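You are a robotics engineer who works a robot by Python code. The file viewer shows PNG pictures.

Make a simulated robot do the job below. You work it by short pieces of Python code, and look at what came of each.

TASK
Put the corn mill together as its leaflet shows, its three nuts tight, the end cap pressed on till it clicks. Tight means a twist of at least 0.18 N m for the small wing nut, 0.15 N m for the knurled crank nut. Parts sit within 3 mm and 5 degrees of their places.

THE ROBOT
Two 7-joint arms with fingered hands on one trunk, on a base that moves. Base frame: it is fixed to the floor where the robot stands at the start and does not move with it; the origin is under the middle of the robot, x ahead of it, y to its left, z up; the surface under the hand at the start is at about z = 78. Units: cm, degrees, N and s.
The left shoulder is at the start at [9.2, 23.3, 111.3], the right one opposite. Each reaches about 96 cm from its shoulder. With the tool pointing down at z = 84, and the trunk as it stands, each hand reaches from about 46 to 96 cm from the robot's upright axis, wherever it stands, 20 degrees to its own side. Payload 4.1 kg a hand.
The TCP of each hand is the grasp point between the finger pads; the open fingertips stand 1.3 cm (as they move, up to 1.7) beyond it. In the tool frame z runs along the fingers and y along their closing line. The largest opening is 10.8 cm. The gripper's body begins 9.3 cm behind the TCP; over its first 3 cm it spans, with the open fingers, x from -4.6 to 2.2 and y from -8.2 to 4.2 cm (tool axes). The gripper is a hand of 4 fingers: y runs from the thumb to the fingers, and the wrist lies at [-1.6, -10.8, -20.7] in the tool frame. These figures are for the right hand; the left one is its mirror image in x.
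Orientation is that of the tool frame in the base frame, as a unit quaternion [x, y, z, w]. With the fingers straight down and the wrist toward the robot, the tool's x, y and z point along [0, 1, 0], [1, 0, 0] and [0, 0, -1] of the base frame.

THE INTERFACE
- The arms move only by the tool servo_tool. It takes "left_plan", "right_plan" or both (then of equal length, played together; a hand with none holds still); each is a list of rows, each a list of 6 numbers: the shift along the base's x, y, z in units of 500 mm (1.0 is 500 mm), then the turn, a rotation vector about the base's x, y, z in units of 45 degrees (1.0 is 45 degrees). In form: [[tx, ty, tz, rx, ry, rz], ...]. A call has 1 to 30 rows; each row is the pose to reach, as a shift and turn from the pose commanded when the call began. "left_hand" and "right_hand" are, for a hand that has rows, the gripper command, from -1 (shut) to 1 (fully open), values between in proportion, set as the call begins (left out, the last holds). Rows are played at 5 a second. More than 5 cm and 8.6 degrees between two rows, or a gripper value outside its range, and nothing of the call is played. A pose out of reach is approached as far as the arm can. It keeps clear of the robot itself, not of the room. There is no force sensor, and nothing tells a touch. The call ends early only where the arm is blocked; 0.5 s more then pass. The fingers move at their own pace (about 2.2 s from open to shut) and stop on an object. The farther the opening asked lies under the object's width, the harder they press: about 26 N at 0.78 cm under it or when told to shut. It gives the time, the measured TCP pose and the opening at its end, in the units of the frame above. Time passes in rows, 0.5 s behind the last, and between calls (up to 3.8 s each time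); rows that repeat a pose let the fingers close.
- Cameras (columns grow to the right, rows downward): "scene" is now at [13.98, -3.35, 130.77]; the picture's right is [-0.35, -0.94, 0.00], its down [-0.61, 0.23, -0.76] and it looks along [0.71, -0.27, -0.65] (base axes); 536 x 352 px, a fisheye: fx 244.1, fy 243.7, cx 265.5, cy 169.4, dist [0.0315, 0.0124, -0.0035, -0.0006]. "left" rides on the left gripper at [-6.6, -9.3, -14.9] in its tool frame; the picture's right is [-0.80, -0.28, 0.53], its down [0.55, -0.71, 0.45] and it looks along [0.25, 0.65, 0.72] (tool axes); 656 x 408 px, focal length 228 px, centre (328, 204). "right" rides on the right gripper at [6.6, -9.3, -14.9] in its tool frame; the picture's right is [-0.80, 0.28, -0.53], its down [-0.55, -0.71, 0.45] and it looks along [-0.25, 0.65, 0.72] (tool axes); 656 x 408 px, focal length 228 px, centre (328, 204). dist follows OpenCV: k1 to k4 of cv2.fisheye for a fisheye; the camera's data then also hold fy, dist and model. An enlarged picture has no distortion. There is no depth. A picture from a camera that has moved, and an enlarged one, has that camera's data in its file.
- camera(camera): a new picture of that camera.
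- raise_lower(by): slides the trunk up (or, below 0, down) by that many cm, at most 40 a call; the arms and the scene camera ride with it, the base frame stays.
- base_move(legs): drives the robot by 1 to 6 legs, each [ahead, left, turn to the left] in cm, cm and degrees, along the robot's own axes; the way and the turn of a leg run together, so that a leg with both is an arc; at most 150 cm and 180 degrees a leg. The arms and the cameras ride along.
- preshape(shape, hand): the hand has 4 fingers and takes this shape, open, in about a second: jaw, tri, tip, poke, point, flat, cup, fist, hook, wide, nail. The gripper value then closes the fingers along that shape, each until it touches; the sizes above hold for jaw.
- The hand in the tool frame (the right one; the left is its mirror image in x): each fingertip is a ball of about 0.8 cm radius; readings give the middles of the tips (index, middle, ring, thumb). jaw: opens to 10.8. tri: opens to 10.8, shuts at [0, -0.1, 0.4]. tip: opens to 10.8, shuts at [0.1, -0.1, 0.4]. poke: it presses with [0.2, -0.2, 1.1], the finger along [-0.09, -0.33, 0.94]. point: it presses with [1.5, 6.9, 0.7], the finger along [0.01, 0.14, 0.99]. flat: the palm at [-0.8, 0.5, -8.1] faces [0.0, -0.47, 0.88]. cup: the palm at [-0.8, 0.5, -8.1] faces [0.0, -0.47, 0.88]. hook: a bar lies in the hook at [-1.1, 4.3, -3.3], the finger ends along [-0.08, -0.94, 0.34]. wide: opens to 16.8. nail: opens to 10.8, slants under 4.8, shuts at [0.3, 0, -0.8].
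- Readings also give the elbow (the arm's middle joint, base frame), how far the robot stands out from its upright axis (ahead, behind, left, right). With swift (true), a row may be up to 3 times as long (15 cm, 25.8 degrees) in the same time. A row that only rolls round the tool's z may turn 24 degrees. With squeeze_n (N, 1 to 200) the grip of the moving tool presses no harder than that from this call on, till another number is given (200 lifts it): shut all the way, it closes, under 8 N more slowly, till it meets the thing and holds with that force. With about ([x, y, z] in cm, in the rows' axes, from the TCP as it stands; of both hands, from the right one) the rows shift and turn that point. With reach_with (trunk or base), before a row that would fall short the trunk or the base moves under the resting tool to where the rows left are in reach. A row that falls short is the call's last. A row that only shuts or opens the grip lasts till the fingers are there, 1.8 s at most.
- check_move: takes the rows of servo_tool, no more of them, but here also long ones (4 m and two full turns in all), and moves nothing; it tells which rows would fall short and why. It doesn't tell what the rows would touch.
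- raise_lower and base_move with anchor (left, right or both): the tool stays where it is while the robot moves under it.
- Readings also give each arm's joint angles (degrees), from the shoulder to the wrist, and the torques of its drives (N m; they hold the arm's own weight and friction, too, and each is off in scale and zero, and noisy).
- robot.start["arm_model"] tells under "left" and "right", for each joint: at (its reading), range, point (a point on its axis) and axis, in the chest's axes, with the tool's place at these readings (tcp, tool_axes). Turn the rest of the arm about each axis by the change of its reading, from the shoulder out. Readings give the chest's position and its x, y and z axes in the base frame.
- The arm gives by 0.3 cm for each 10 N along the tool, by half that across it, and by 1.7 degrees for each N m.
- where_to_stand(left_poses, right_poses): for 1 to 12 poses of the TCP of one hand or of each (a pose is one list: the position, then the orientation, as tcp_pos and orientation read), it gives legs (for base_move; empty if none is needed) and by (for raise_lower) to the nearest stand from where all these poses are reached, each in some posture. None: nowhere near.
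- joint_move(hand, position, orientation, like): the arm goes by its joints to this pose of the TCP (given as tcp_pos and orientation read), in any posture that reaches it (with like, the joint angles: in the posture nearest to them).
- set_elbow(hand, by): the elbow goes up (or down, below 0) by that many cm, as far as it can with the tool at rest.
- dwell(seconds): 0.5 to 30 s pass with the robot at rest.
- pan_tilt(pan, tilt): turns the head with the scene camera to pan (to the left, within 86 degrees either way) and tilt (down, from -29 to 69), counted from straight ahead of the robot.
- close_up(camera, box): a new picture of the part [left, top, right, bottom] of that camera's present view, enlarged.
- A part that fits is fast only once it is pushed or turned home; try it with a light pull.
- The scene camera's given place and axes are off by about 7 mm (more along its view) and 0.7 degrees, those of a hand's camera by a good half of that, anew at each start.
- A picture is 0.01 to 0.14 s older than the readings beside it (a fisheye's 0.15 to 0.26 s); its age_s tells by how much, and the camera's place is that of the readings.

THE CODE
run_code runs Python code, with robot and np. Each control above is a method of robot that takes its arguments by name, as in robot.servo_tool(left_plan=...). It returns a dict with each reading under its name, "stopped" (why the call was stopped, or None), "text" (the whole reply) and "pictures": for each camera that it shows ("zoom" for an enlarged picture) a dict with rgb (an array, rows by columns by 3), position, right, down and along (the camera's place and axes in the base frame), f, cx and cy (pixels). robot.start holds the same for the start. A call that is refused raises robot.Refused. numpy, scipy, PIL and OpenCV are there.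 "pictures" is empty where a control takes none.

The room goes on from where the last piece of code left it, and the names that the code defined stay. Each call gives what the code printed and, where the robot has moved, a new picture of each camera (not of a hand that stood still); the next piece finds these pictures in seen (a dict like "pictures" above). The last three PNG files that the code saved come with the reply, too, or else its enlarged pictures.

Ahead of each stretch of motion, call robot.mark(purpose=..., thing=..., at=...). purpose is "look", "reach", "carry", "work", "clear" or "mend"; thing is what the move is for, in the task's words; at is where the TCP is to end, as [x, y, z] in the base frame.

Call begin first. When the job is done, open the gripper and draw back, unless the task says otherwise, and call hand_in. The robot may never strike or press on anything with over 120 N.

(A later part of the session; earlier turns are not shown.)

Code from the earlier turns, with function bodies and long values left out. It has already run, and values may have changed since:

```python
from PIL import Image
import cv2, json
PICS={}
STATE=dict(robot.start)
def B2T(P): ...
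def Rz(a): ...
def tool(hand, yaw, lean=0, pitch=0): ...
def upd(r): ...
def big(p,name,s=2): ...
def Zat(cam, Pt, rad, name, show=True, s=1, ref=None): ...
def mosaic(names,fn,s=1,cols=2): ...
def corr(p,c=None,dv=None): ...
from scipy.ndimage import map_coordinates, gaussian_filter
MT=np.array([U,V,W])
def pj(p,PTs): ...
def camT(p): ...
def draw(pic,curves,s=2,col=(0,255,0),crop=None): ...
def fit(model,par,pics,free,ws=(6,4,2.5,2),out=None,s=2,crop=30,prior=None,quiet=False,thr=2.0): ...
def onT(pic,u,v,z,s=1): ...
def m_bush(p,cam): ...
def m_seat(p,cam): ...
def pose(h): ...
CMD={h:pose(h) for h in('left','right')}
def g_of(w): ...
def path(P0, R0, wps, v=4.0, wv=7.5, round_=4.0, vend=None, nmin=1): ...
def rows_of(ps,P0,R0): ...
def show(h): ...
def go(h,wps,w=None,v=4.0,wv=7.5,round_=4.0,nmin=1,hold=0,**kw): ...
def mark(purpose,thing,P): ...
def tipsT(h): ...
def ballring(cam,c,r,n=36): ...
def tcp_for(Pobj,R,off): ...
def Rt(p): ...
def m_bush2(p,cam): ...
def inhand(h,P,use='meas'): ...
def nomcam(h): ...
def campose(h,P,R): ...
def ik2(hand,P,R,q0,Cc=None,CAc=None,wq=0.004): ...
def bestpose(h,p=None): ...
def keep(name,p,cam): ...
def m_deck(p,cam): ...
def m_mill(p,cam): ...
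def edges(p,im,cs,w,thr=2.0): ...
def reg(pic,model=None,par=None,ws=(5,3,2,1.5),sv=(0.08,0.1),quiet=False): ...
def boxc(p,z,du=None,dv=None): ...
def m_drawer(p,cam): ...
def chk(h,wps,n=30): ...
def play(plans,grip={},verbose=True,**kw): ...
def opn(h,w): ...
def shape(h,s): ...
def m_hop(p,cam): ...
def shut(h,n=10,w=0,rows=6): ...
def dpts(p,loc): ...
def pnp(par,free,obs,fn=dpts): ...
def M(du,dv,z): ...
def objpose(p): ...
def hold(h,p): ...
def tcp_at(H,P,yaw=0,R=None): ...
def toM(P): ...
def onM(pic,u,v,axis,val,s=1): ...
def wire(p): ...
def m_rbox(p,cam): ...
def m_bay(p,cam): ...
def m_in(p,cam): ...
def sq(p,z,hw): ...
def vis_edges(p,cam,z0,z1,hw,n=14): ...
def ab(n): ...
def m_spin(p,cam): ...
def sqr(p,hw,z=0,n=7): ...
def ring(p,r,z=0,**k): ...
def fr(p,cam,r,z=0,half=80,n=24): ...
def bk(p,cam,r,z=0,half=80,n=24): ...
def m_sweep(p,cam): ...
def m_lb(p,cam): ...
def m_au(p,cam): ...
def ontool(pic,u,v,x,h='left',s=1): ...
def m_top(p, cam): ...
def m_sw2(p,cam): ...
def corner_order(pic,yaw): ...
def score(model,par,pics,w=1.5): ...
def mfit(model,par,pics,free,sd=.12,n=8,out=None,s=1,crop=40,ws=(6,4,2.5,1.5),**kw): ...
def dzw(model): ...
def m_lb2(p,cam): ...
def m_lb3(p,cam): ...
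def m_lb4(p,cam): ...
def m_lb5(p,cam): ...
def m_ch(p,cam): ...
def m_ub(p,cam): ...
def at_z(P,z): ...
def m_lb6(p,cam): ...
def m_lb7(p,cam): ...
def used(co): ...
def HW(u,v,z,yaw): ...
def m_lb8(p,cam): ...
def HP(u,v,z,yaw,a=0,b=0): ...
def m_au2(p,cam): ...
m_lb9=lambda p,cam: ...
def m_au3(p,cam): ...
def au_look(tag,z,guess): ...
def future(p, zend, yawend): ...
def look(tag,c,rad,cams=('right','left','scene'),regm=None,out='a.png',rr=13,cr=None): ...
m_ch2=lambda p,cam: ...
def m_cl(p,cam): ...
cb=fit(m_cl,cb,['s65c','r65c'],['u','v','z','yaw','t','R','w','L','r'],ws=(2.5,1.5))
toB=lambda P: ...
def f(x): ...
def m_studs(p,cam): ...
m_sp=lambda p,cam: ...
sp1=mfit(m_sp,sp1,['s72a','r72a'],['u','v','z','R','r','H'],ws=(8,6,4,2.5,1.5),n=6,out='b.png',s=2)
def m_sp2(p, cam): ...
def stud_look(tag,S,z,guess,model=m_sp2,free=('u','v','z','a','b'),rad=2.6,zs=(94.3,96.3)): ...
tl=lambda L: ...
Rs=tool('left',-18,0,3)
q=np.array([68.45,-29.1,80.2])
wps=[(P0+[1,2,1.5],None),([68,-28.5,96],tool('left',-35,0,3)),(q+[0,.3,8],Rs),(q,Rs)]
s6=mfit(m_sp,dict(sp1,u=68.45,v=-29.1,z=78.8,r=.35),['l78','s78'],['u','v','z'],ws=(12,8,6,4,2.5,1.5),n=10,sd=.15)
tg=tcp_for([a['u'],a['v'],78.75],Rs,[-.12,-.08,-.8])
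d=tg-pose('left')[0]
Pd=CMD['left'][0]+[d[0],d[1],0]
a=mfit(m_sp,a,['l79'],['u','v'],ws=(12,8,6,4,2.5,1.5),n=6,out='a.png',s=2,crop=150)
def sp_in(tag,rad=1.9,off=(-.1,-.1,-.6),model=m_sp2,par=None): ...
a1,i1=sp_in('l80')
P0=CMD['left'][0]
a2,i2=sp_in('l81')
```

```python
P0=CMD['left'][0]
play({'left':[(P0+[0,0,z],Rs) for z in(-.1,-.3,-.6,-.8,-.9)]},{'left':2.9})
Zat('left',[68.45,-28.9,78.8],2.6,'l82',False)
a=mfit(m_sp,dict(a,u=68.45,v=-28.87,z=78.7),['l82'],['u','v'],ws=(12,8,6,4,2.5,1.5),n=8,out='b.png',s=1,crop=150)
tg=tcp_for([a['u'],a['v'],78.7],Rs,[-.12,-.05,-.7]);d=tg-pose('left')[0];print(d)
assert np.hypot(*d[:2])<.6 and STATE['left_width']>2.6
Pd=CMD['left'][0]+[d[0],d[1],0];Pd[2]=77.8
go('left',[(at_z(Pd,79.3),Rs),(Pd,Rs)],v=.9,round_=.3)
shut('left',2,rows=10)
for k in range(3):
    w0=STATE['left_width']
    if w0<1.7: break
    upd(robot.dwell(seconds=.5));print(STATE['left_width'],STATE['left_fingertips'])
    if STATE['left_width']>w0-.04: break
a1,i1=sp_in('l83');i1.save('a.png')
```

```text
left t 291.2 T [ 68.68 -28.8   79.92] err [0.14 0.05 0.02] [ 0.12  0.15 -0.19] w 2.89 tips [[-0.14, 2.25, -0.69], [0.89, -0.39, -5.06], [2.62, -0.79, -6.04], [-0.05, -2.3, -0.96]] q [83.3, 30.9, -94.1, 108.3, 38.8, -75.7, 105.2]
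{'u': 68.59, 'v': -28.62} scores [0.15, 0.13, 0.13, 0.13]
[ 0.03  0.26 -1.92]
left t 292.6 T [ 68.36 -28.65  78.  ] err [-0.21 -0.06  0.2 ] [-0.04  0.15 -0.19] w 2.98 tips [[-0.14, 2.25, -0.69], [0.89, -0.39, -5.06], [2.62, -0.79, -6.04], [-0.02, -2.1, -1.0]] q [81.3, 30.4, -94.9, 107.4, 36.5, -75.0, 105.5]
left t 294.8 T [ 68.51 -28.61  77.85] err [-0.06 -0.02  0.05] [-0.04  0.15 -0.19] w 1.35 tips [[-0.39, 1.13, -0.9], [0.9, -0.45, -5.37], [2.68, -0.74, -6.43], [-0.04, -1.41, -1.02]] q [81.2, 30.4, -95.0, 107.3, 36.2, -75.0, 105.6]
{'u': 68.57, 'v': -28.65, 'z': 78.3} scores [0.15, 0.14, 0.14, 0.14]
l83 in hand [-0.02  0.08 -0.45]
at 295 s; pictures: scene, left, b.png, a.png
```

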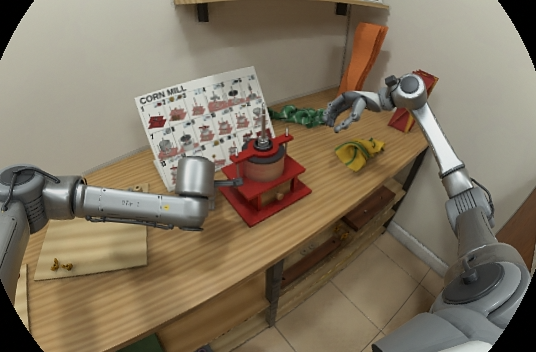

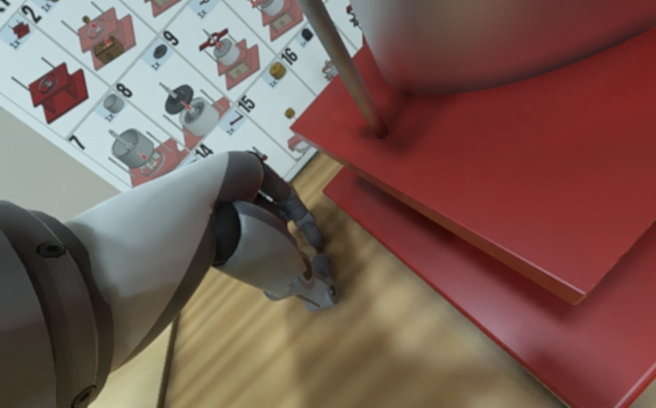

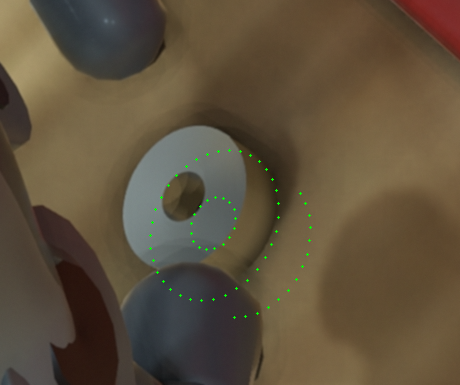

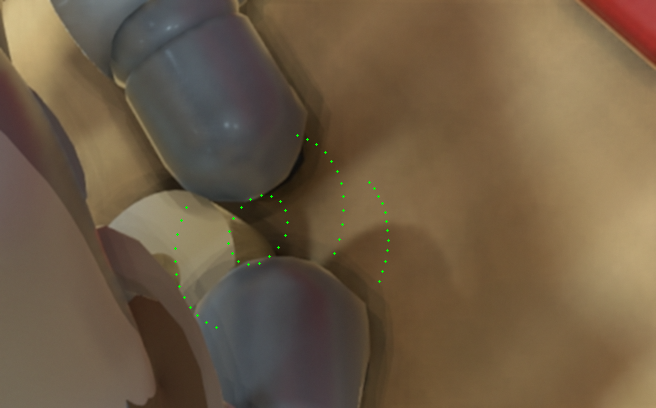

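```python
P0=CMD['left'][0];dx=MT@Rs[:,0]
play({'left':[(P0+[0,0,z]+dx*x_,Rs) for z,x_ in((.3,0),(.8,0),(1.3,.1),(1.6,.5),(1.7,1.0),(1.7,1.2))]},{'left':3.0})
Zat('left',[68.9,-27.5,78.8],2.6,'l84',False);big(PICS['l84'],'a.png',2)
```

```text
left t 296.3 T [ 68.98 -27.53  79.4 ] err [ 0.04 -0.09 -0.1 ] [-0.04  0.15 -0.19] w 3.02 tips [[-0.09, 2.3, -0.79], [0.91, -0.4, -5.09], [2.76, -0.77, -5.99], [0.0, -2.28, -0.87]] q [83.0, 32.9, -94.7, 109.7, 38.1, -74.9, 105.2]
at 296 s; pictures: scene, left, a.png
```

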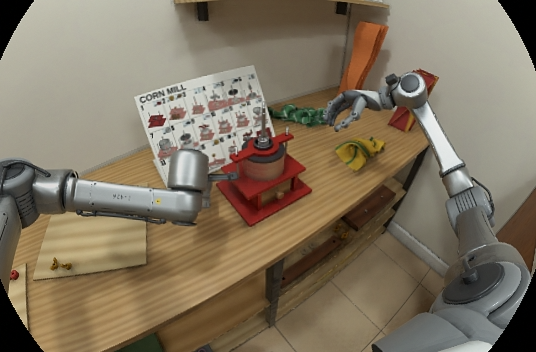

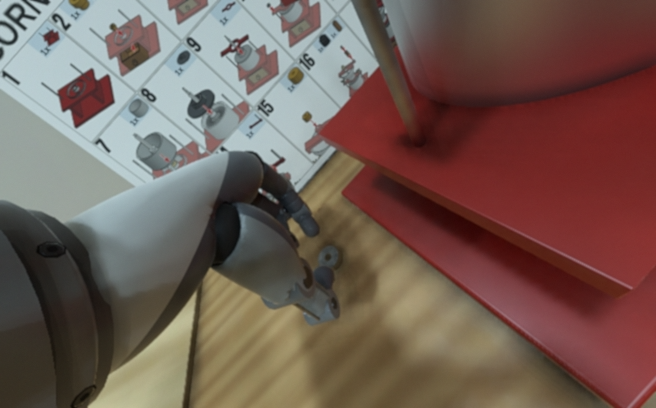

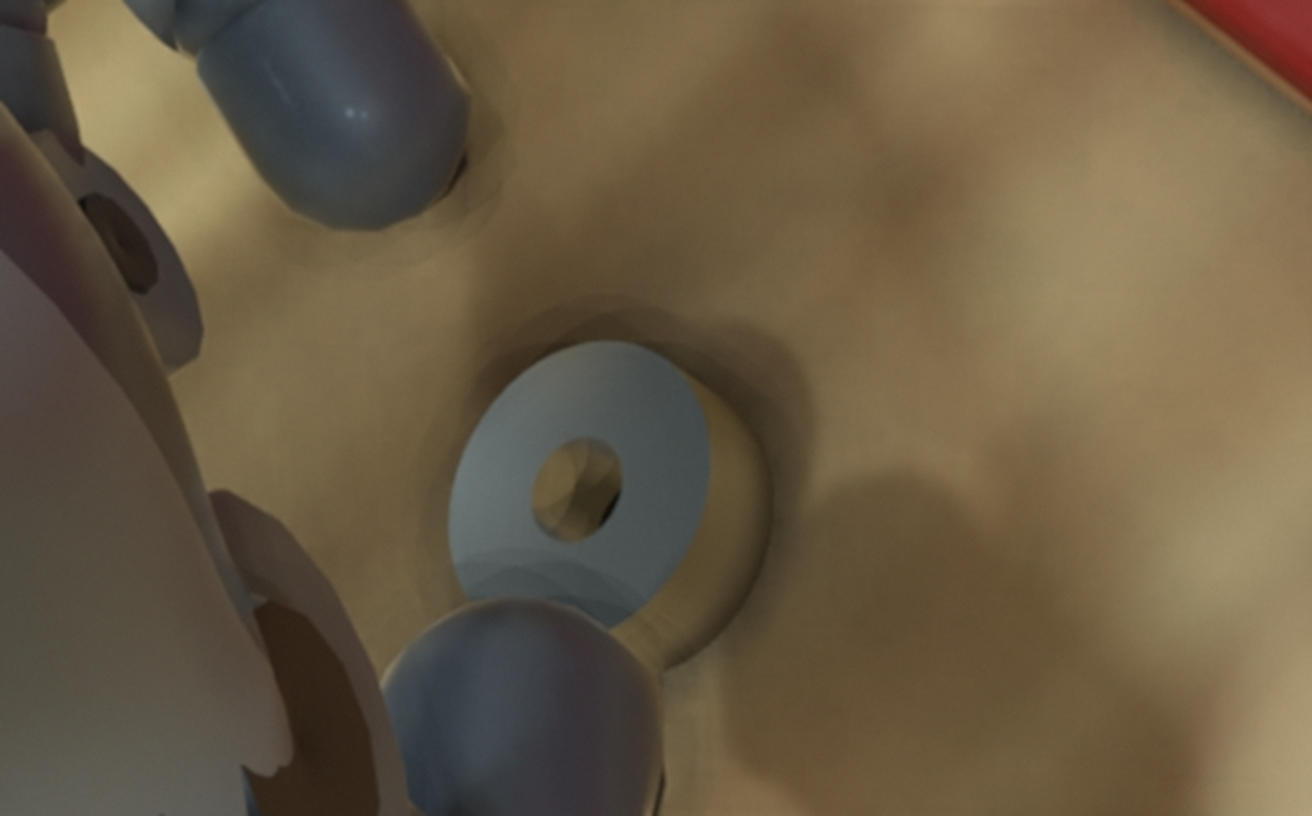

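```python
q=onT('l84',577,489,78.65,2);print(q)
for zt in(78.55,78.65,78.75):
    q=onT('l84',577,489,zt,2);a=fit(m_sp,dict(sp1,u=q[0],v=q[1],z=zt,r=.35),['l84'],['u','v'],ws=(4,2.5,1.5),quiet=True);print(zt,inhand('left',[a['u'],a['v'],zt]),round(score(m_sp,a,['l84']),2))
a=fit(m_sp,a,['l84'],['u','v','z'],ws=(4,2.5,1.5),out='a.png',crop=100);print(inhand('left',[a['u'],a['v'],a['z']]))
```

```text
[ 68.74 -27.53  78.65]
78.55 [-0.02 -0.21  0.84] 0.69
78.65 [-0.07 -0.27  0.74] 0.68
78.75 [-0.11 -0.33  0.63] 0.57
{'u': 68.78, 'v': -27.52, 'z': 78.6} med px 0.07
[-0.04 -0.23  0.79]
at 296 s; pictures: a.png
```

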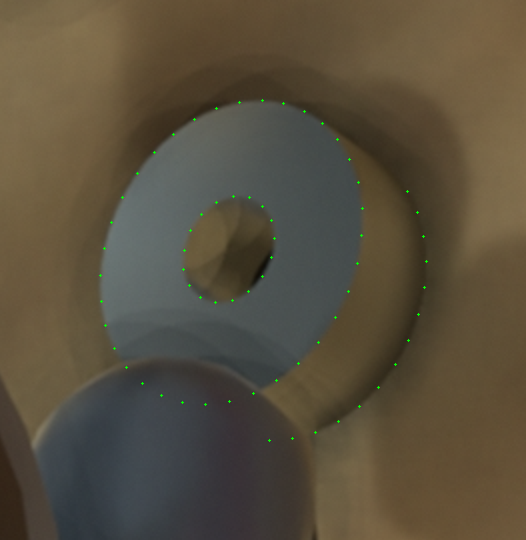

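```python
tg=tcp_for([a['u'],a['v'],a['z']],Rs,[-.05,-.08,-.6]);d=tg-pose('left')[0];print(d)
Pd=CMD['left'][0]+[d[0],d[1],0];Pd[2]=77.83
go('left',[(at_z(Pd,79.1),Rs),(Pd,Rs)],v=.9,round_=.3)
a0,i0=sp_in('l85');
ih=inhand('left',[a0['u'],a0['v'],a0['z']])
if abs(ih[0]+.05)<.15:
    shut('left',2.5,rows=11)
    a1,i1=sp_in('l86');mosaic([i0,i1],'a.png')
else: i0.save('a.png')
```

```text
[-0.08  0.03 -1.4 ]
left t 297.6 T [ 68.87 -27.38  78.11] err [0.   0.04 0.28] [-0.04  0.15 -0.19] w 3.03 tips [[-0.09, 2.3, -0.79], [0.91, -0.4, -5.09], [2.76, -0.77, -5.99], [0.03, -2.2, -0.98]] q [81.5, 32.2, -95.3, 108.9, 36.4, -74.6, 105.6]
{'u': 68.86, 'v': -27.52, 'z': 78.64} scores [0.78, 0.78, 0.78, 0.78]
l85 in hand [-0.14  0.06 -0.53]
left t 299.9 T [ 68.84 -27.32  77.93] err [-0.02  0.1   0.1 ] [-0.04  0.15 -0.19] w 1.94 tips [[-0.17, 1.61, -0.76], [0.88, -0.42, -5.62], [2.68, -0.69, -6.5], [-0.14, -1.8, -0.94]] q [81.5, 32.2, -95.3, 108.8, 36.3, -74.5, 105.6]
{'u': 68.69, 'v': -27.48, 'z': 78.55} scores [0.73, 0.73, 0.73, 0.73]
l86 in hand [-0.2  -0.06 -0.62]
at 300 s; pictures: scene, left, a.png
```

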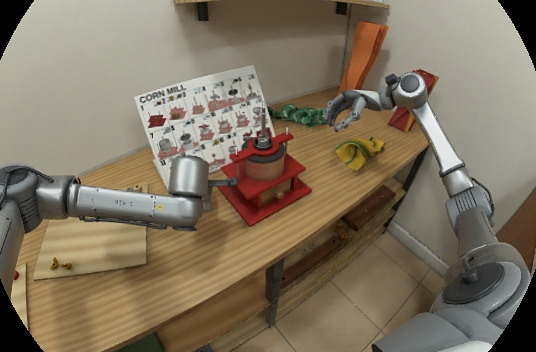

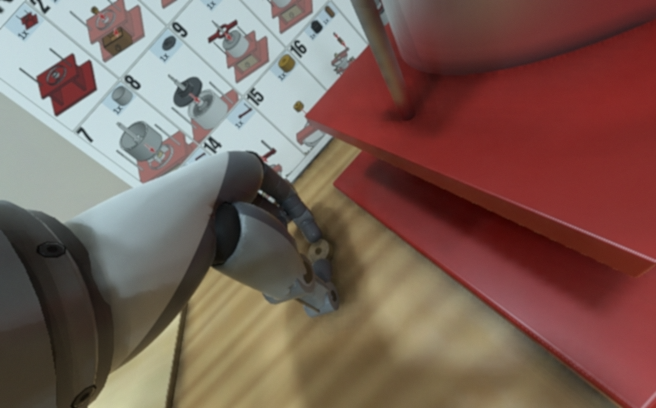

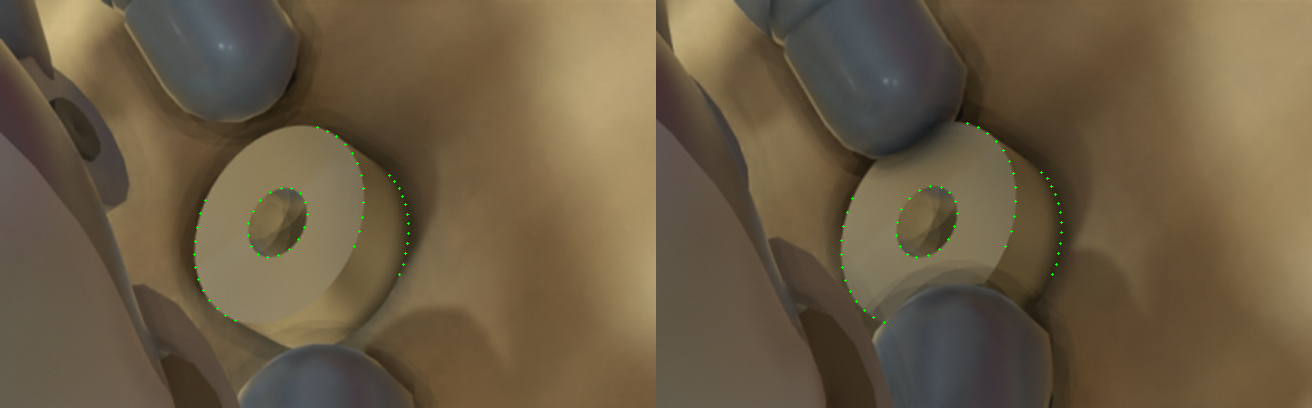

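```python
P0=CMD['left'][0]
play({'left':[(P0+[0,0,.17],Rs)]*4})
a1,i1=sp_in('l87');i1.save('a.png')
```

```text
left t 300.8 T [ 68.95 -27.24  78.02] err [0.09 0.18 0.02] [-0.04  0.15 -0.19] w 1.93 tips [[-0.17, 1.61, -0.76], [0.88, -0.42, -5.62], [2.68, -0.69, -6.5], [-0.14, -1.8, -0.94]] q [81.5, 32.3, -95.3, 109.0, 36.4, -74.6, 105.6]
{'u': 68.72, 'v': -27.42, 'z': 78.62} scores [0.73, 0.73, 0.73, 0.73]
l87 in hand [-0.25 -0.13 -0.6 ]
at 301 s; pictures: scene, a.png
```

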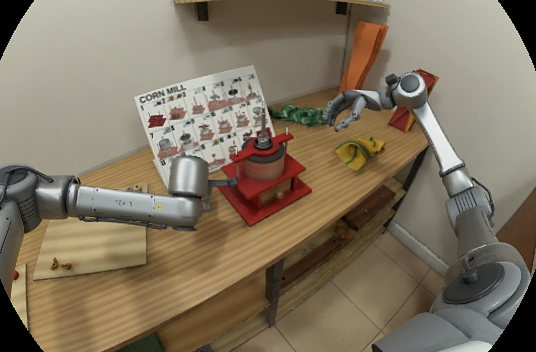

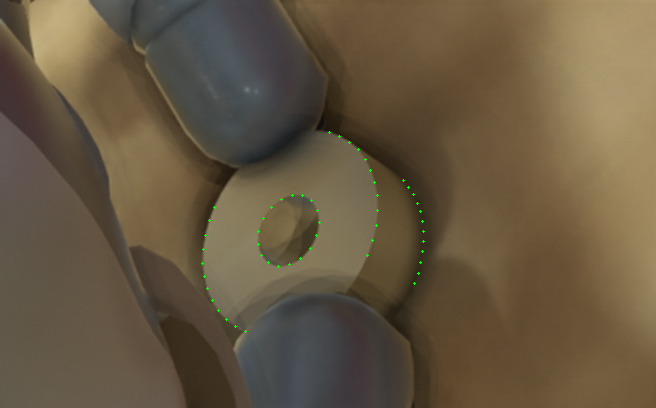

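```python
P0=at_z(CMD['left'][0],77.83)
play({'left':[(P0,Rs)]*6},{'left':0},squeeze_n=6)
a1,i1=sp_in('l88');i1.resize((1312,816)).save('a.png')
```

```text
left t 302.5 T [ 68.88 -27.41  77.9 ] err [0.02 0.   0.07] [-0.04  0.14 -0.3 ] w 1.93 tips [[-0.17, 1.61, -0.76], [0.91, -0.33, -6.33], [2.73, -0.49, -7.12], [-0.11, -1.62, -0.93]] q [81.4, 32.2, -95.3, 108.8, 36.4, -74.6, 105.5]
{'u': 68.72, 'v': -27.45, 'z': 78.61} scores [0.75, 0.75, 0.75, 0.75]
l88 in hand [-0.09 -0.1  -0.71]
at 302 s; pictures: scene, a.png
```

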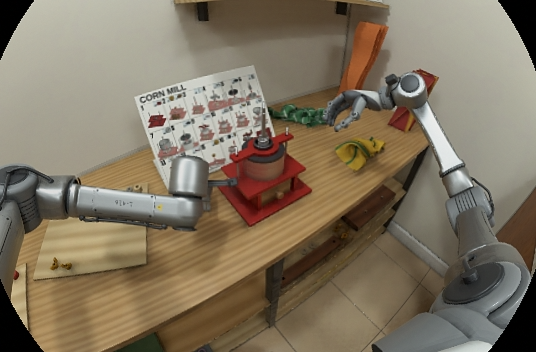

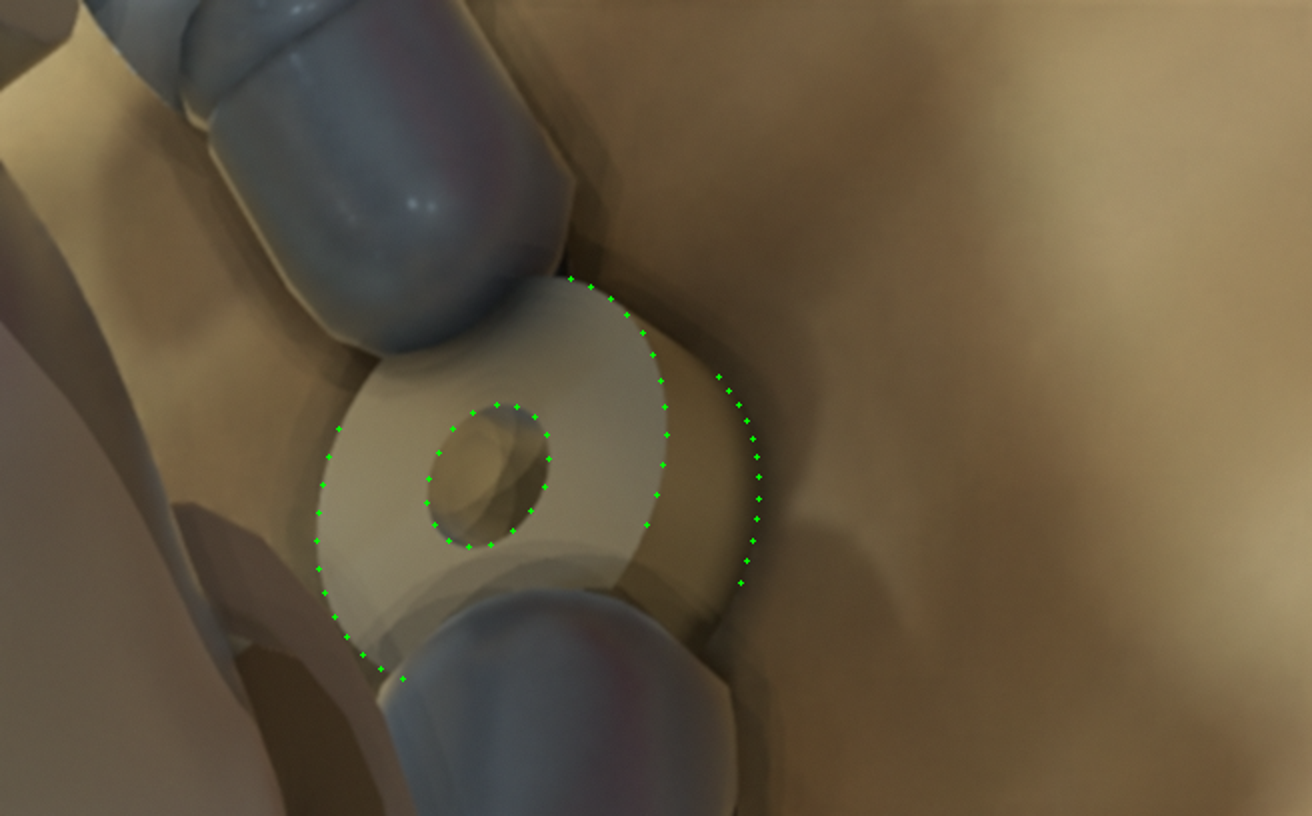

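```python
play({'left':[(P0+[0,0,z],Rs) for z in(.25,.6,1.1,1.6)]})
a2,i2=sp_in('l89');mosaic([i1,i2],'a.png')
```

```text
left t 303.8 T [ 68.78 -27.28  79.37] err [-0.08  0.14 -0.06] [-0.12  0.07 -0.09] w 1.1 tips [[-0.28, 0.87, -0.91], [0.91, -0.33, -6.33], [2.73, -0.49, -7.12], [-0.11, -1.21, -0.98]] q [82.4, 32.8, -94.2, 109.9, 37.8, -75.5, 105.0]
{'u': 68.37, 'v': -27.24, 'z': 79.85} scores [0.29, 0.28, 0.28, 0.16]
l89 in hand [-0.09 -0.38 -0.5 ]
at 304 s; pictures: scene, left, a.png
```

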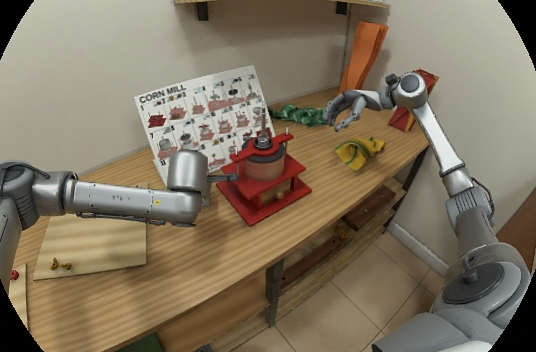

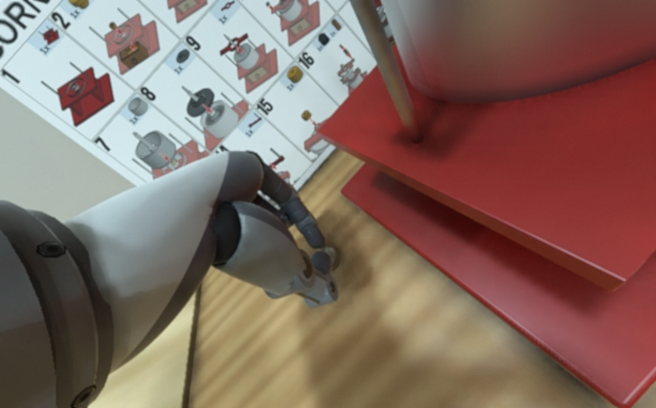

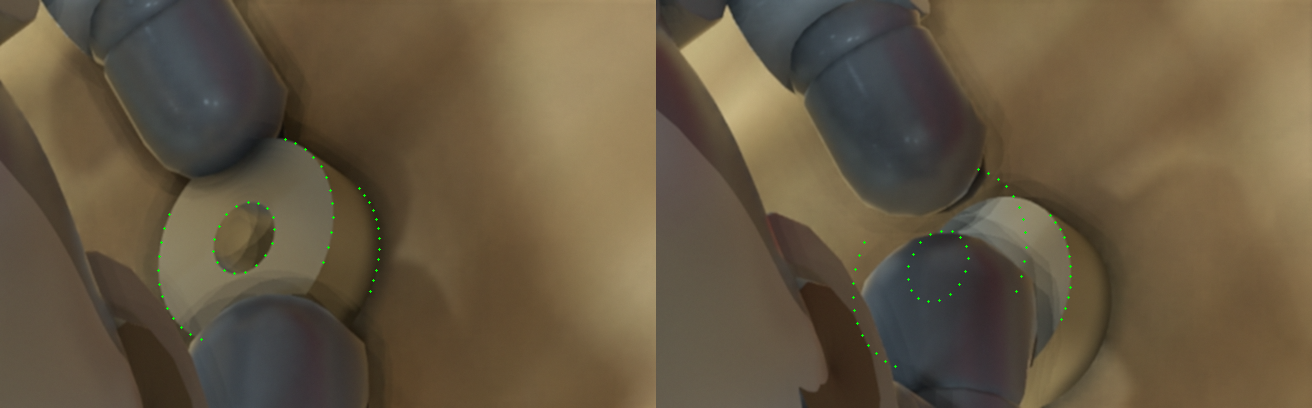

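```python
def norm_crop(n,x0=-.13,x1=.07,y0=.08,y1=.33,s=2400):
    p=PICS[n];X,Y=np.meshgrid(np.arange(x0,x1,1/s),np.arange(y0,y1,1/s))
    im=cv2.remap(p['rgb'],(X*p['f']+p['cx']-.5).astype(np.float32),(Y*p['f']+p['cy']-.5).astype(np.float32),cv2.INTER_CUBIC)
    im=np.clip(im.astype(float)*1.5,0,255).astype(np.uint8).copy()
    for k in range(0,im.shape[0],60): im[k,::6]=(0,255,0)
    for k in range(0,im.shape[1],60): im[::6,k]=(0,255,0)
    cv2.putText(im,n,(5,25),0,.8,(255,255,0),2);return Image.fromarray(im)
mosaic([norm_crop(n) for n in('l74','l75','l80','l88')],'a.png',cols=4)
```

```text
at 304 s; pictures: a.png
```

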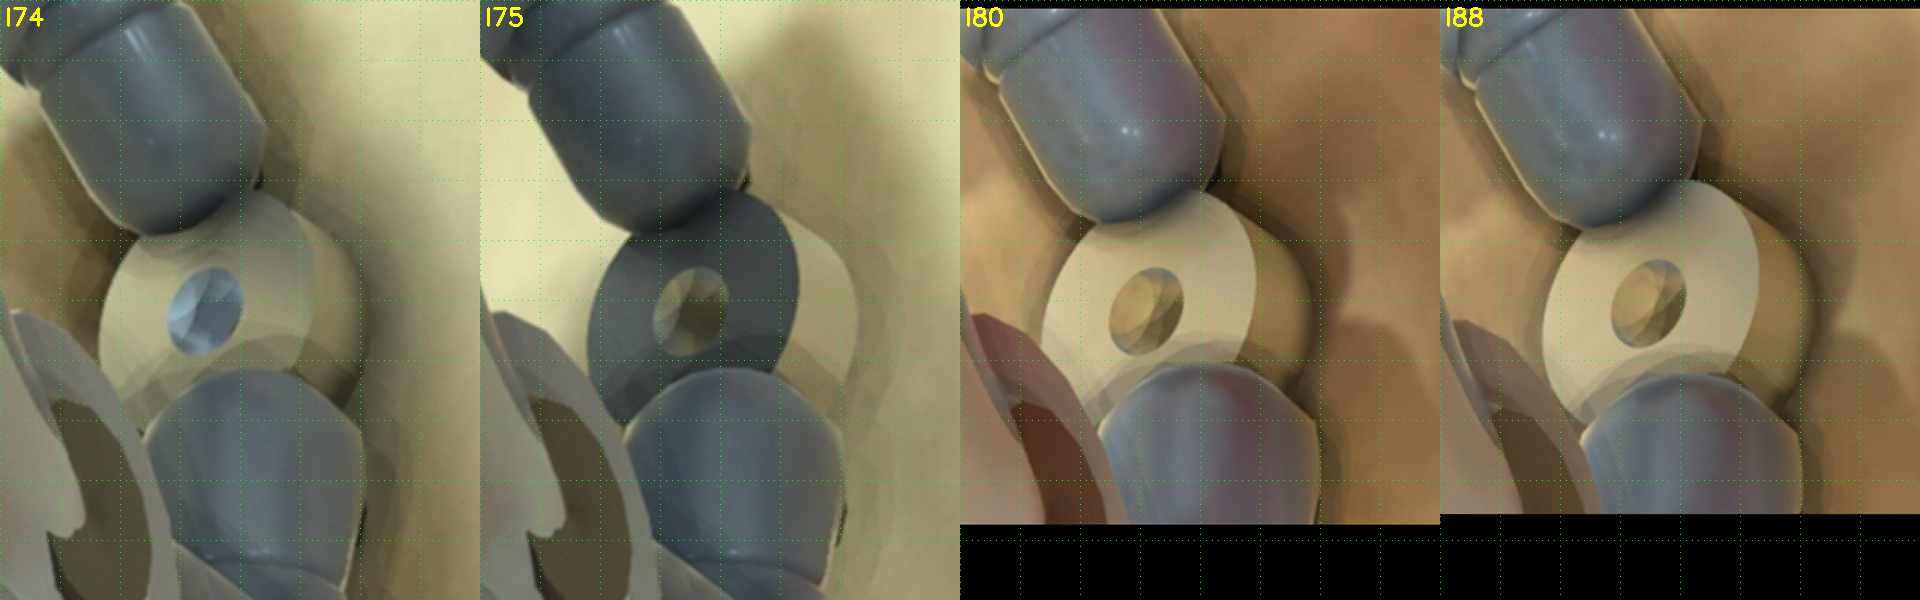

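```python
P0=CMD['left'][0]
play({'left':[(P0,Rs)]*3},{'left':3.0})
Zat('left',[68.75,-27.45,78.7],2.6,'l90',False)
def hole_seed(pic,c,z,rad=.8,par=None,model=m_sp):
    best=[]
    for du in np.arange(-rad,rad+.01,.16):
        for dv in np.arange(-rad,rad+.01,.16):
            p=dict(par or sp1,u=c[0]+du,v=c[1]+dv,z=z,r=.35);best.append((score(model,p,[pic],w=4),p))
    best.sort(key=lambda x:-x[0]);out=[fit(model,p,[pic],['u','v'],ws=(8,5,2.5,1.5),quiet=True) for s_,p in best[:8]]
    out.sort(key=lambda p:-score(model,p,[pic]));return out[0]
a=hole_seed('l90',[68.75,-27.45],78.62)
a=fit(m_sp,a,['l90'],['u','v','z'],ws=(4,2.5,1.5),out='a.png',crop=100);print(score(m_sp,a,['l90']),inhand('left',[a['u'],a['v'],a['z']]))
```

```text
left t 305.5 T [ 68.77 -27.28  79.35] err [-0.09  0.13 -0.08] [ 0.04  0.23 -0.19] w 2.88 tips [[-0.08, 2.3, -0.6], [0.9, -0.36, -5.06], [2.67, -0.84, -6.05], [0.01, -2.37, -0.83]] q [82.4, 32.8, -94.2, 109.9, 37.8, -75.5, 105.0]
{'u': 69.02, 'v': -27.07, 'z': 78.96} med px 0.13
0.1846490009869115 [0.28 0.15 0.39]
at 306 s; pictures: scene, left, a.png
```

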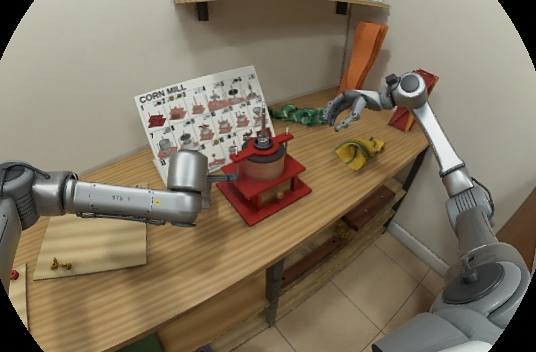

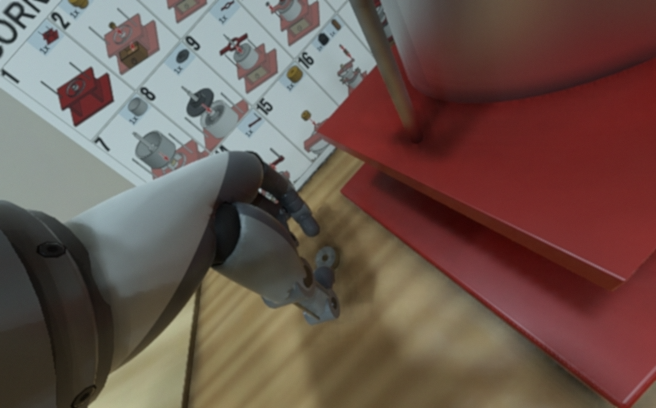

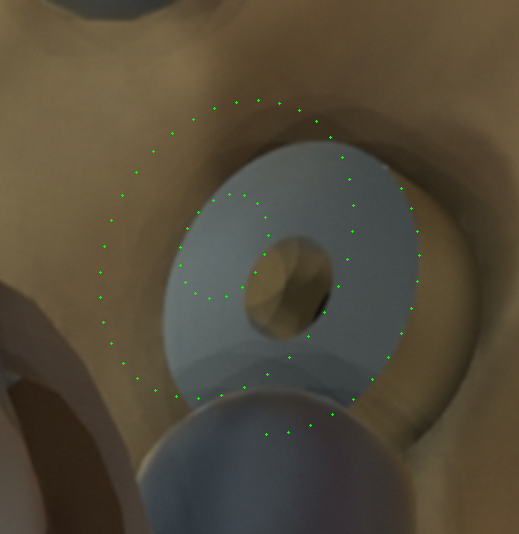

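```python
def gsearch(model,par,pics,rad=.8,step=.06,zs=(0,),sig=2.0):
    # best shift of the model by the strength of the edges across its curves
    g=np.arange(-rad,rad+1e-6,step);D=np.array([[a,b,c] for a in g for b in g for c in zs]);tot=np.zeros(len(D))
    for n in pics:
        p=corr(n);im=p['rgb'].astype(float);gx=gaussian_filter(im,(sig,sig,0),order=(0,1,0));gy=gaussian_filter(im,(sig,sig,0),order=(1,0,0))
        cs=model(par,camT(p));X=np.vstack(cs);N=np.vstack([np.gradient(pj(p,c),axis=0) for c in cs]);N=np.stack([-N[:,1],N[:,0]],1);N/=np.linalg.norm(N,axis=1)[:,None]+1e-9
        Q=pj(p,(X[None]+D[:,None]).reshape(-1,3)).reshape(len(D),len(X),2);xi=np.clip(Q[...,0].astype(int),0,im.shape[1]-1);yi=np.clip(Q[...,1].astype(int),0,im.shape[0]-1)
        e=np.linalg.norm(gx[yi,xi]*N[None,:,0,None]+gy[yi,xi]*N[None,:,1,None],axis=-1);tot+=np.minimum(e,4).mean(1)
    d=D[tot.argmax()];return dict(par,u=par['u']+d[0],v=par['v']+d[1],z=par['z']+d[2])
a=gsearch(m_sp,dict(sp1,u=68.7,v=-27.4,z=78.6,r=.35),['l90'])
a=fit(m_sp,a,['l90'],['u','v','z'],ws=(4,2.5,1.5),out='a.png',crop=100);print(score(m_sp,a,['l90']),inhand('left',[a['u'],a['v'],a['z']]))
```

```text
{'u': 68.71, 'v': -27.14, 'z': 78.57} med px 0.09
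0.6807179801995873 [ 0.11 -0.14  0.77]
at 306 s; pictures: a.png
```

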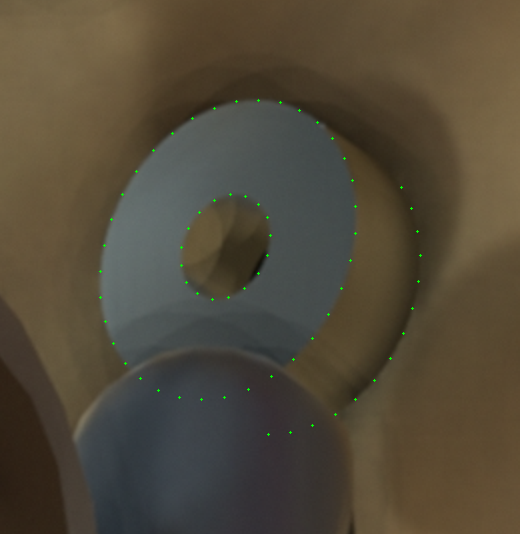

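```python
def orth(A_): u_,_,v_=np.linalg.svd(A_);return u_@v_
CT={'left':(np.array([-6.6,-9.3,-14.9]),orth(np.array([[-.80,-.28,.53],[.55,-.71,.45],[.25,.65,.72]]).T)),'right':(np.array([6.6,-9.3,-14.9]),orth(np.array([[-.80,.28,-.53],[-.55,-.71,.45],[-.25,.65,.72]]).T))}
def toolof(pic):
    p=PICS[pic];Rc=orth(np.array([p['right'],p['down'],p['along']]).T);o,Rl=CT[p['cam']];R=Rc@Rl.T;return B2T(np.array(p['position'])-R@o),R
def inh(pic,p):
    P,R=toolof(pic);X=np.array([p['u'],p['v'],p['z']]) if isinstance(p,dict) else np.array(p);return R.T@((X-P)@MT)
for n,g in(('l74',(71,3.15,79.37)),('l75',(71.1,3.15,81.8)),('l80',(68.5,-28.84,78.56)),('l86',(68.69,-27.48,78.55)),('l88',(68.72,-27.45,78.61))):
    p=dict(sp1,u=g[0],v=g[1],z=g[2],r=.35,py=-71 if n<'l76' else -18);p=gsearch(m_sp2,p,[n],.4);p=fit(m_sp2,p,[n],['u','v','z'],ws=(4,2.5,1.5),quiet=True);print(n,inh(n,p),round(score(m_sp2,p,[n]),2))
print('now',inh('l90',a),toolof('l90')[0],pose('left')[0])
```

```text
l74 [-0.13 -0.15 -0.71] 0.53
l75 [-0.07 -0.03 -0.49] 0.76
l80 [ 0.04 -0.02 -0.66] 0.66
l86 [-0.16 -0.08 -0.65] 0.72
l88 [-0.17 -0.09 -0.69] 0.74
now [ 0.09 -0.13  0.71] [ 68.77 -27.25  79.28] [ 68.77 -27.28  79.35]
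at 306 s; pictures: none, as the robot has not moved
```

```python
def sp_look(tag,guess,model=m_sp2,rad=1.9,sr=.45):
    P_,R_=pose('left');c=P_+MT@(R_@np.array(guess));Zat('left',c,rad,tag,False);y=np.degrees(np.arctan2(*(MT@R_[:,1])[[1,0]]))
    p=gsearch(model,dict(sp1,u=c[0],v=c[1],z=c[2],r=.35,py=y,a=0,b=0),[tag],sr,zs=(-.2,0,.2));p=fit(model,p,[tag],['u','v','z'],ws=(4,2.5,1.5),quiet=True)
    print(tag,inh(tag,p),'score',round(score(model,p,[tag]),2));return p,inh(tag,p),draw(tag,model(p,camT(corr(tag))),1)
d=MT@(Rs@(inh('l90',a)-[-.19,-.08,-.55]));print(d)
Pd=CMD['left'][0]+d
go('left',[(at_z(Pd,79.1),Rs),(Pd,Rs)],v=.7,round_=.3)
a0,ih,i0=sp_look('l91',[-.19,-.08,-.55])
if abs(ih[0]+.19)<.12:
    shut('left',5,rows=9)
    a1,ih,i1=sp_look('l92',ih);mosaic([i0,i1],'a.png')
else: i0.save('a.png')
```

```text
[ 0.1   0.26 -1.26]
left t 307.3 T [ 68.93 -27.14  78.03] err [-0.03  0.02 -0.14] [ 0.04  0.23 -0.19] w 2.97 tips [[-0.08, 2.3, -0.6], [0.9, -0.36, -5.06], [2.67, -0.84, -6.05], [0.01, -2.37, -0.83]] q [81.3, 32.4, -95.6, 108.9, 36.2, -74.3, 105.7]
l91 [-0.19 -0.08 -0.54] score 0.73
left t 309.6 T [ 68.92 -27.17  78.  ] err [-0.04 -0.01 -0.17] [ 0.04  0.23 -0.19] w 1.44 tips [[-0.15, 1.5, -0.83], [0.89, -0.3, -6.06], [2.77, -0.65, -6.9], [-0.12, -1.58, -0.9]] q [81.3, 32.4, -95.6, 108.9, 36.1, -74.3, 105.7]
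l92 [-0.16 -0.06 -0.58] score 0.68
at 310 s; pictures: scene, left, a.png
```

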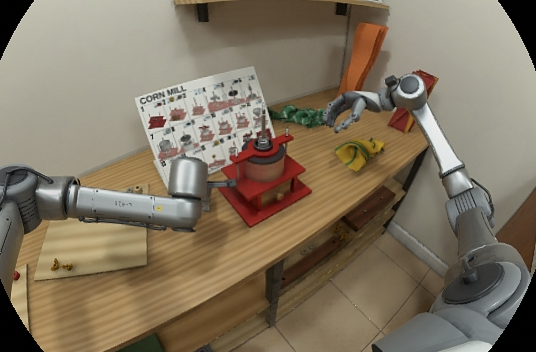

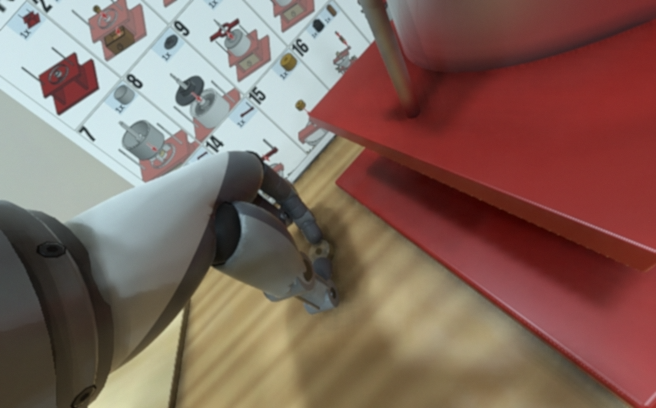

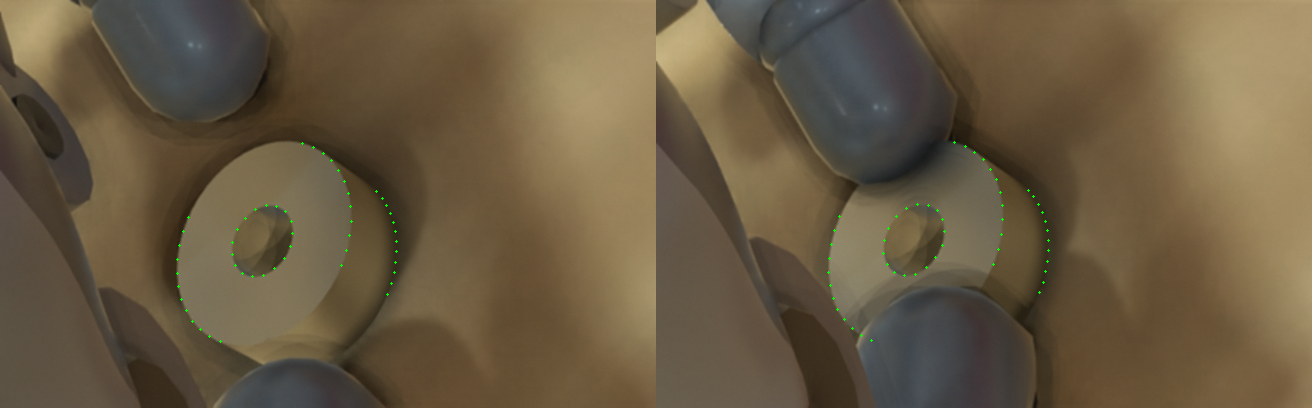

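```python
Hs=np.array([-.16,-.06,-.56]);P0=CMD['left'][0]
Pt=tcp_for([63.38,-35.69,97.85],Rs,Hs)
ps=[(P0+[0,0,z],Rs) for z in(.6,1.6,3.6,7.2,11.6,15.6)]+[(at_z(P0*.85+Pt*.15,97.4),Rs),(at_z(P0*.45+Pt*.55,98.6),Rs),(at_z(P0*.12+Pt*.88,98.3),Rs),(Pt+[0,0,.3],Rs),(Pt,Rs)]
mark('carry','spacer',Pt-[0,0,3])
play({'left':ps})
a2,ih,i2=sp_look('l93',Hs)
look('94',[63.38,-35.69,96.6],2.6,out=None)
mosaic([i2,'l94','r94','s94'],'a.png')
```

```text
left t 312.3 T [ 63.54 -35.47  97.18] err [ 0.03  0.1  -0.11] [ 0.04  0.23 -0.19] w 0.02 tips [[-0.49, 0.5, -0.78], [1.06, -0.4, -6.15], [2.67, -0.62, -6.81], [-0.24, -0.71, -0.92]] q [101.3, 26.9, -83.0, 108.9, 60.5, -85.2, 103.6]
l93 [-0.23  0.16 -0.71] score 0.13
r94 [ 0.03  0.01 -0.02  0.04  0.1  -0.01] l94 [-0.02 -0.   -0.09  0.01 -0.01  0.02] s94 [-0.12  0.01 -0.03  0.01 -0.03  0.09]
at 312 s; pictures: scene, left, a.png
```

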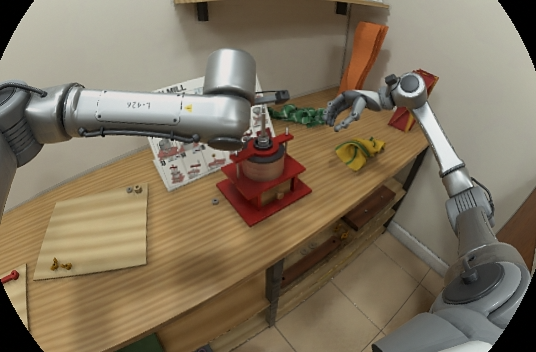

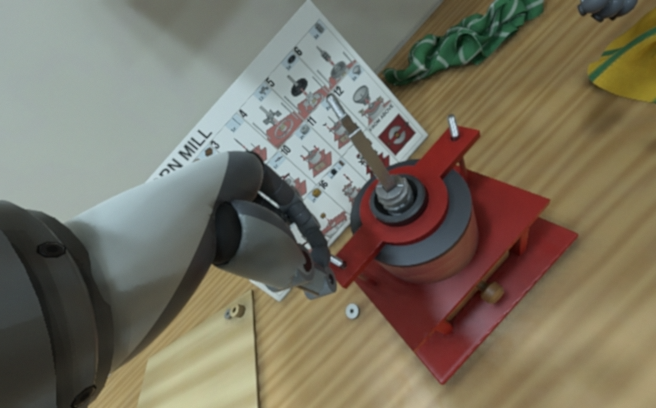

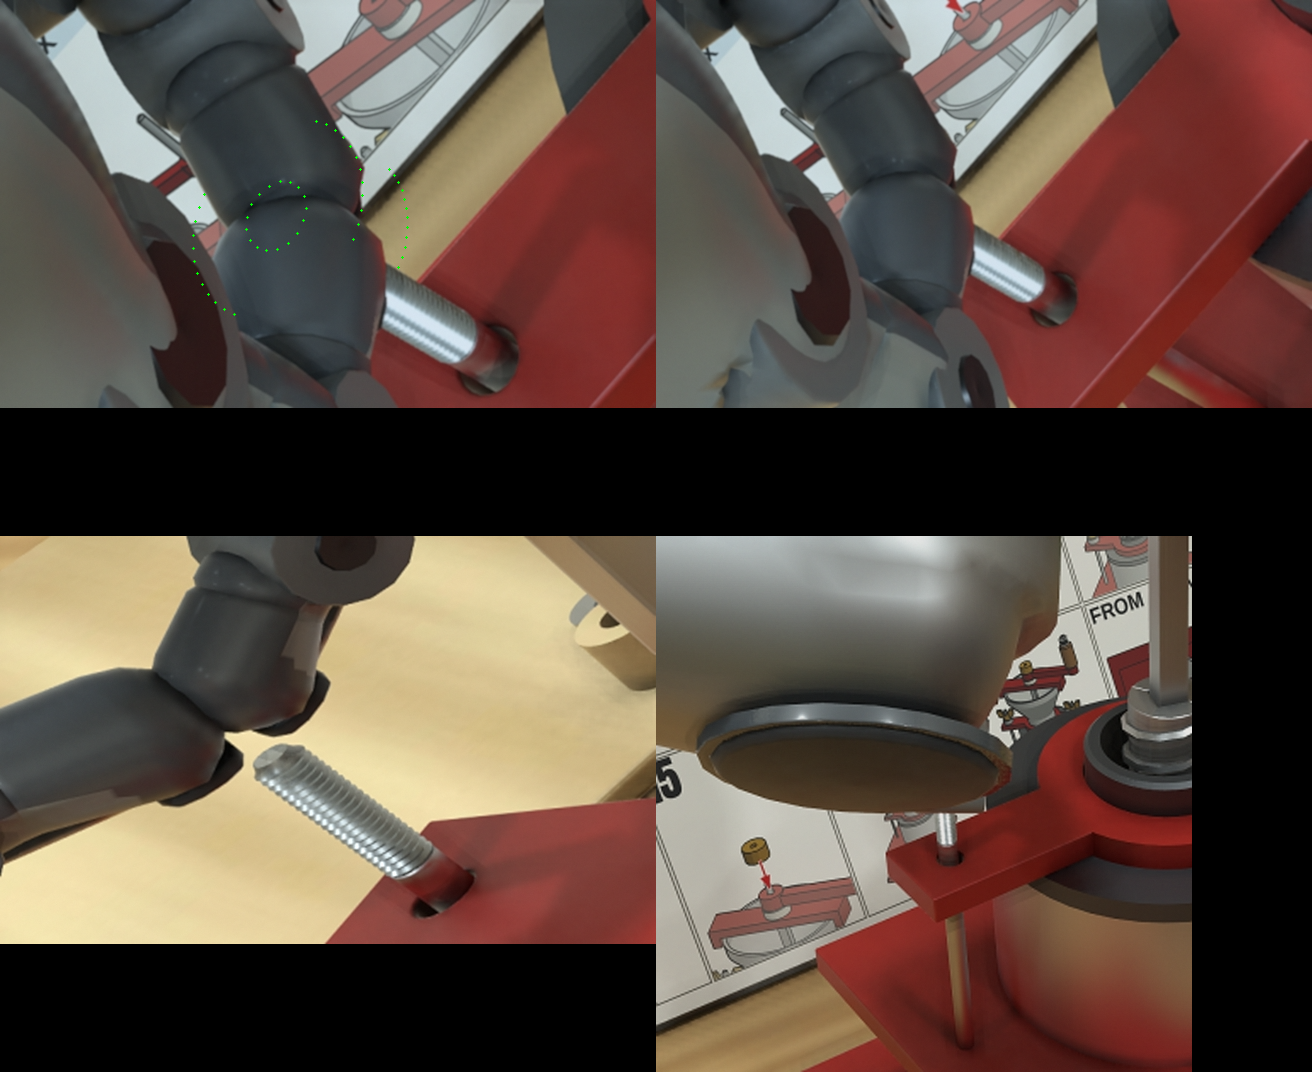

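```python
keep('L94',seen['left'],'left');q=onT('L94',352,311,78.7);print(q,toM(q))
for c in('left','scene'): Zat(c,q,2.2,c[0]+'95',False)
a=gsearch(m_sp,dict(sp1,u=q[0],v=q[1],z=78.7,r=.35),['l95','s95'],.5,zs=(-.15,0,.15));a=fit(m_sp,a,['l95','s95'],['u','v','z'],ws=(4,2.5,1.5),out='a.png',crop=100);sp_a=a
apex=np.array([cb['u'],cb['v'],0])+Rz(cb['yaw'])@[-4.57,-9.75,0];bis=np.r_[np.cos(np.radians(28.1)),np.sin(np.radians(28.1)),0];print('apex',apex)
R1=tool('left',-8,0,3);R2=tool('left',-62,0,3)
wps=[([66,-30,97],R1),(at_z(q,78.2),R1),([62,-28,78.2],tool('left',-35,0,3)),(at_z(apex-1.9*bis,78.2),R2),(at_z(apex+.64*bis,78.2),R2),(at_z(apex+.64*bis,84),R2),([63,-20,99],R2),([63.4,-35.7,98],R2)]
chk('left',wps)
qq=STATE['left_joint angles']
for P,R in wps:
    qq,e=ik2('left',P,R,qq);print(qq.round(0),round(e,2))
Zat('scene',at_z(apex,78.5),3,'s95c',False);big(PICS['s95c'],'b.png',2)
```

```text
[ 66.79 -29.3   78.7 ] [ 3.52 14.13 78.7 ]
{'u': 66.81, 'v': -29.27, 'z': 78.68} med px 0.25
apex [57.64 -5.2   0.  ]
15 rows: every row is in reach
[100.  32. -84. 112.  61. -90. 110.] 0.0
[ 85.  26. -97. 107.  42. -82. 117.] 0.0
[  85.   34. -101.  118.   31.  -67.  102.] 0.0
[  77.   72. -112.  141.   11.  -38.   78.] 0.0
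[  78.   74. -113.  138.   13.  -33.   75.] 0.0
[  98.   76. -127.  141.   15.  -28.   82.] 0.01
[ 133.   53. -133.  127.   50.  -15.   84.] 0.01
[ 132.   29. -128.  108.   62.  -12.   88.] 0.0
at 312 s; pictures: scene, a.png, b.png
```

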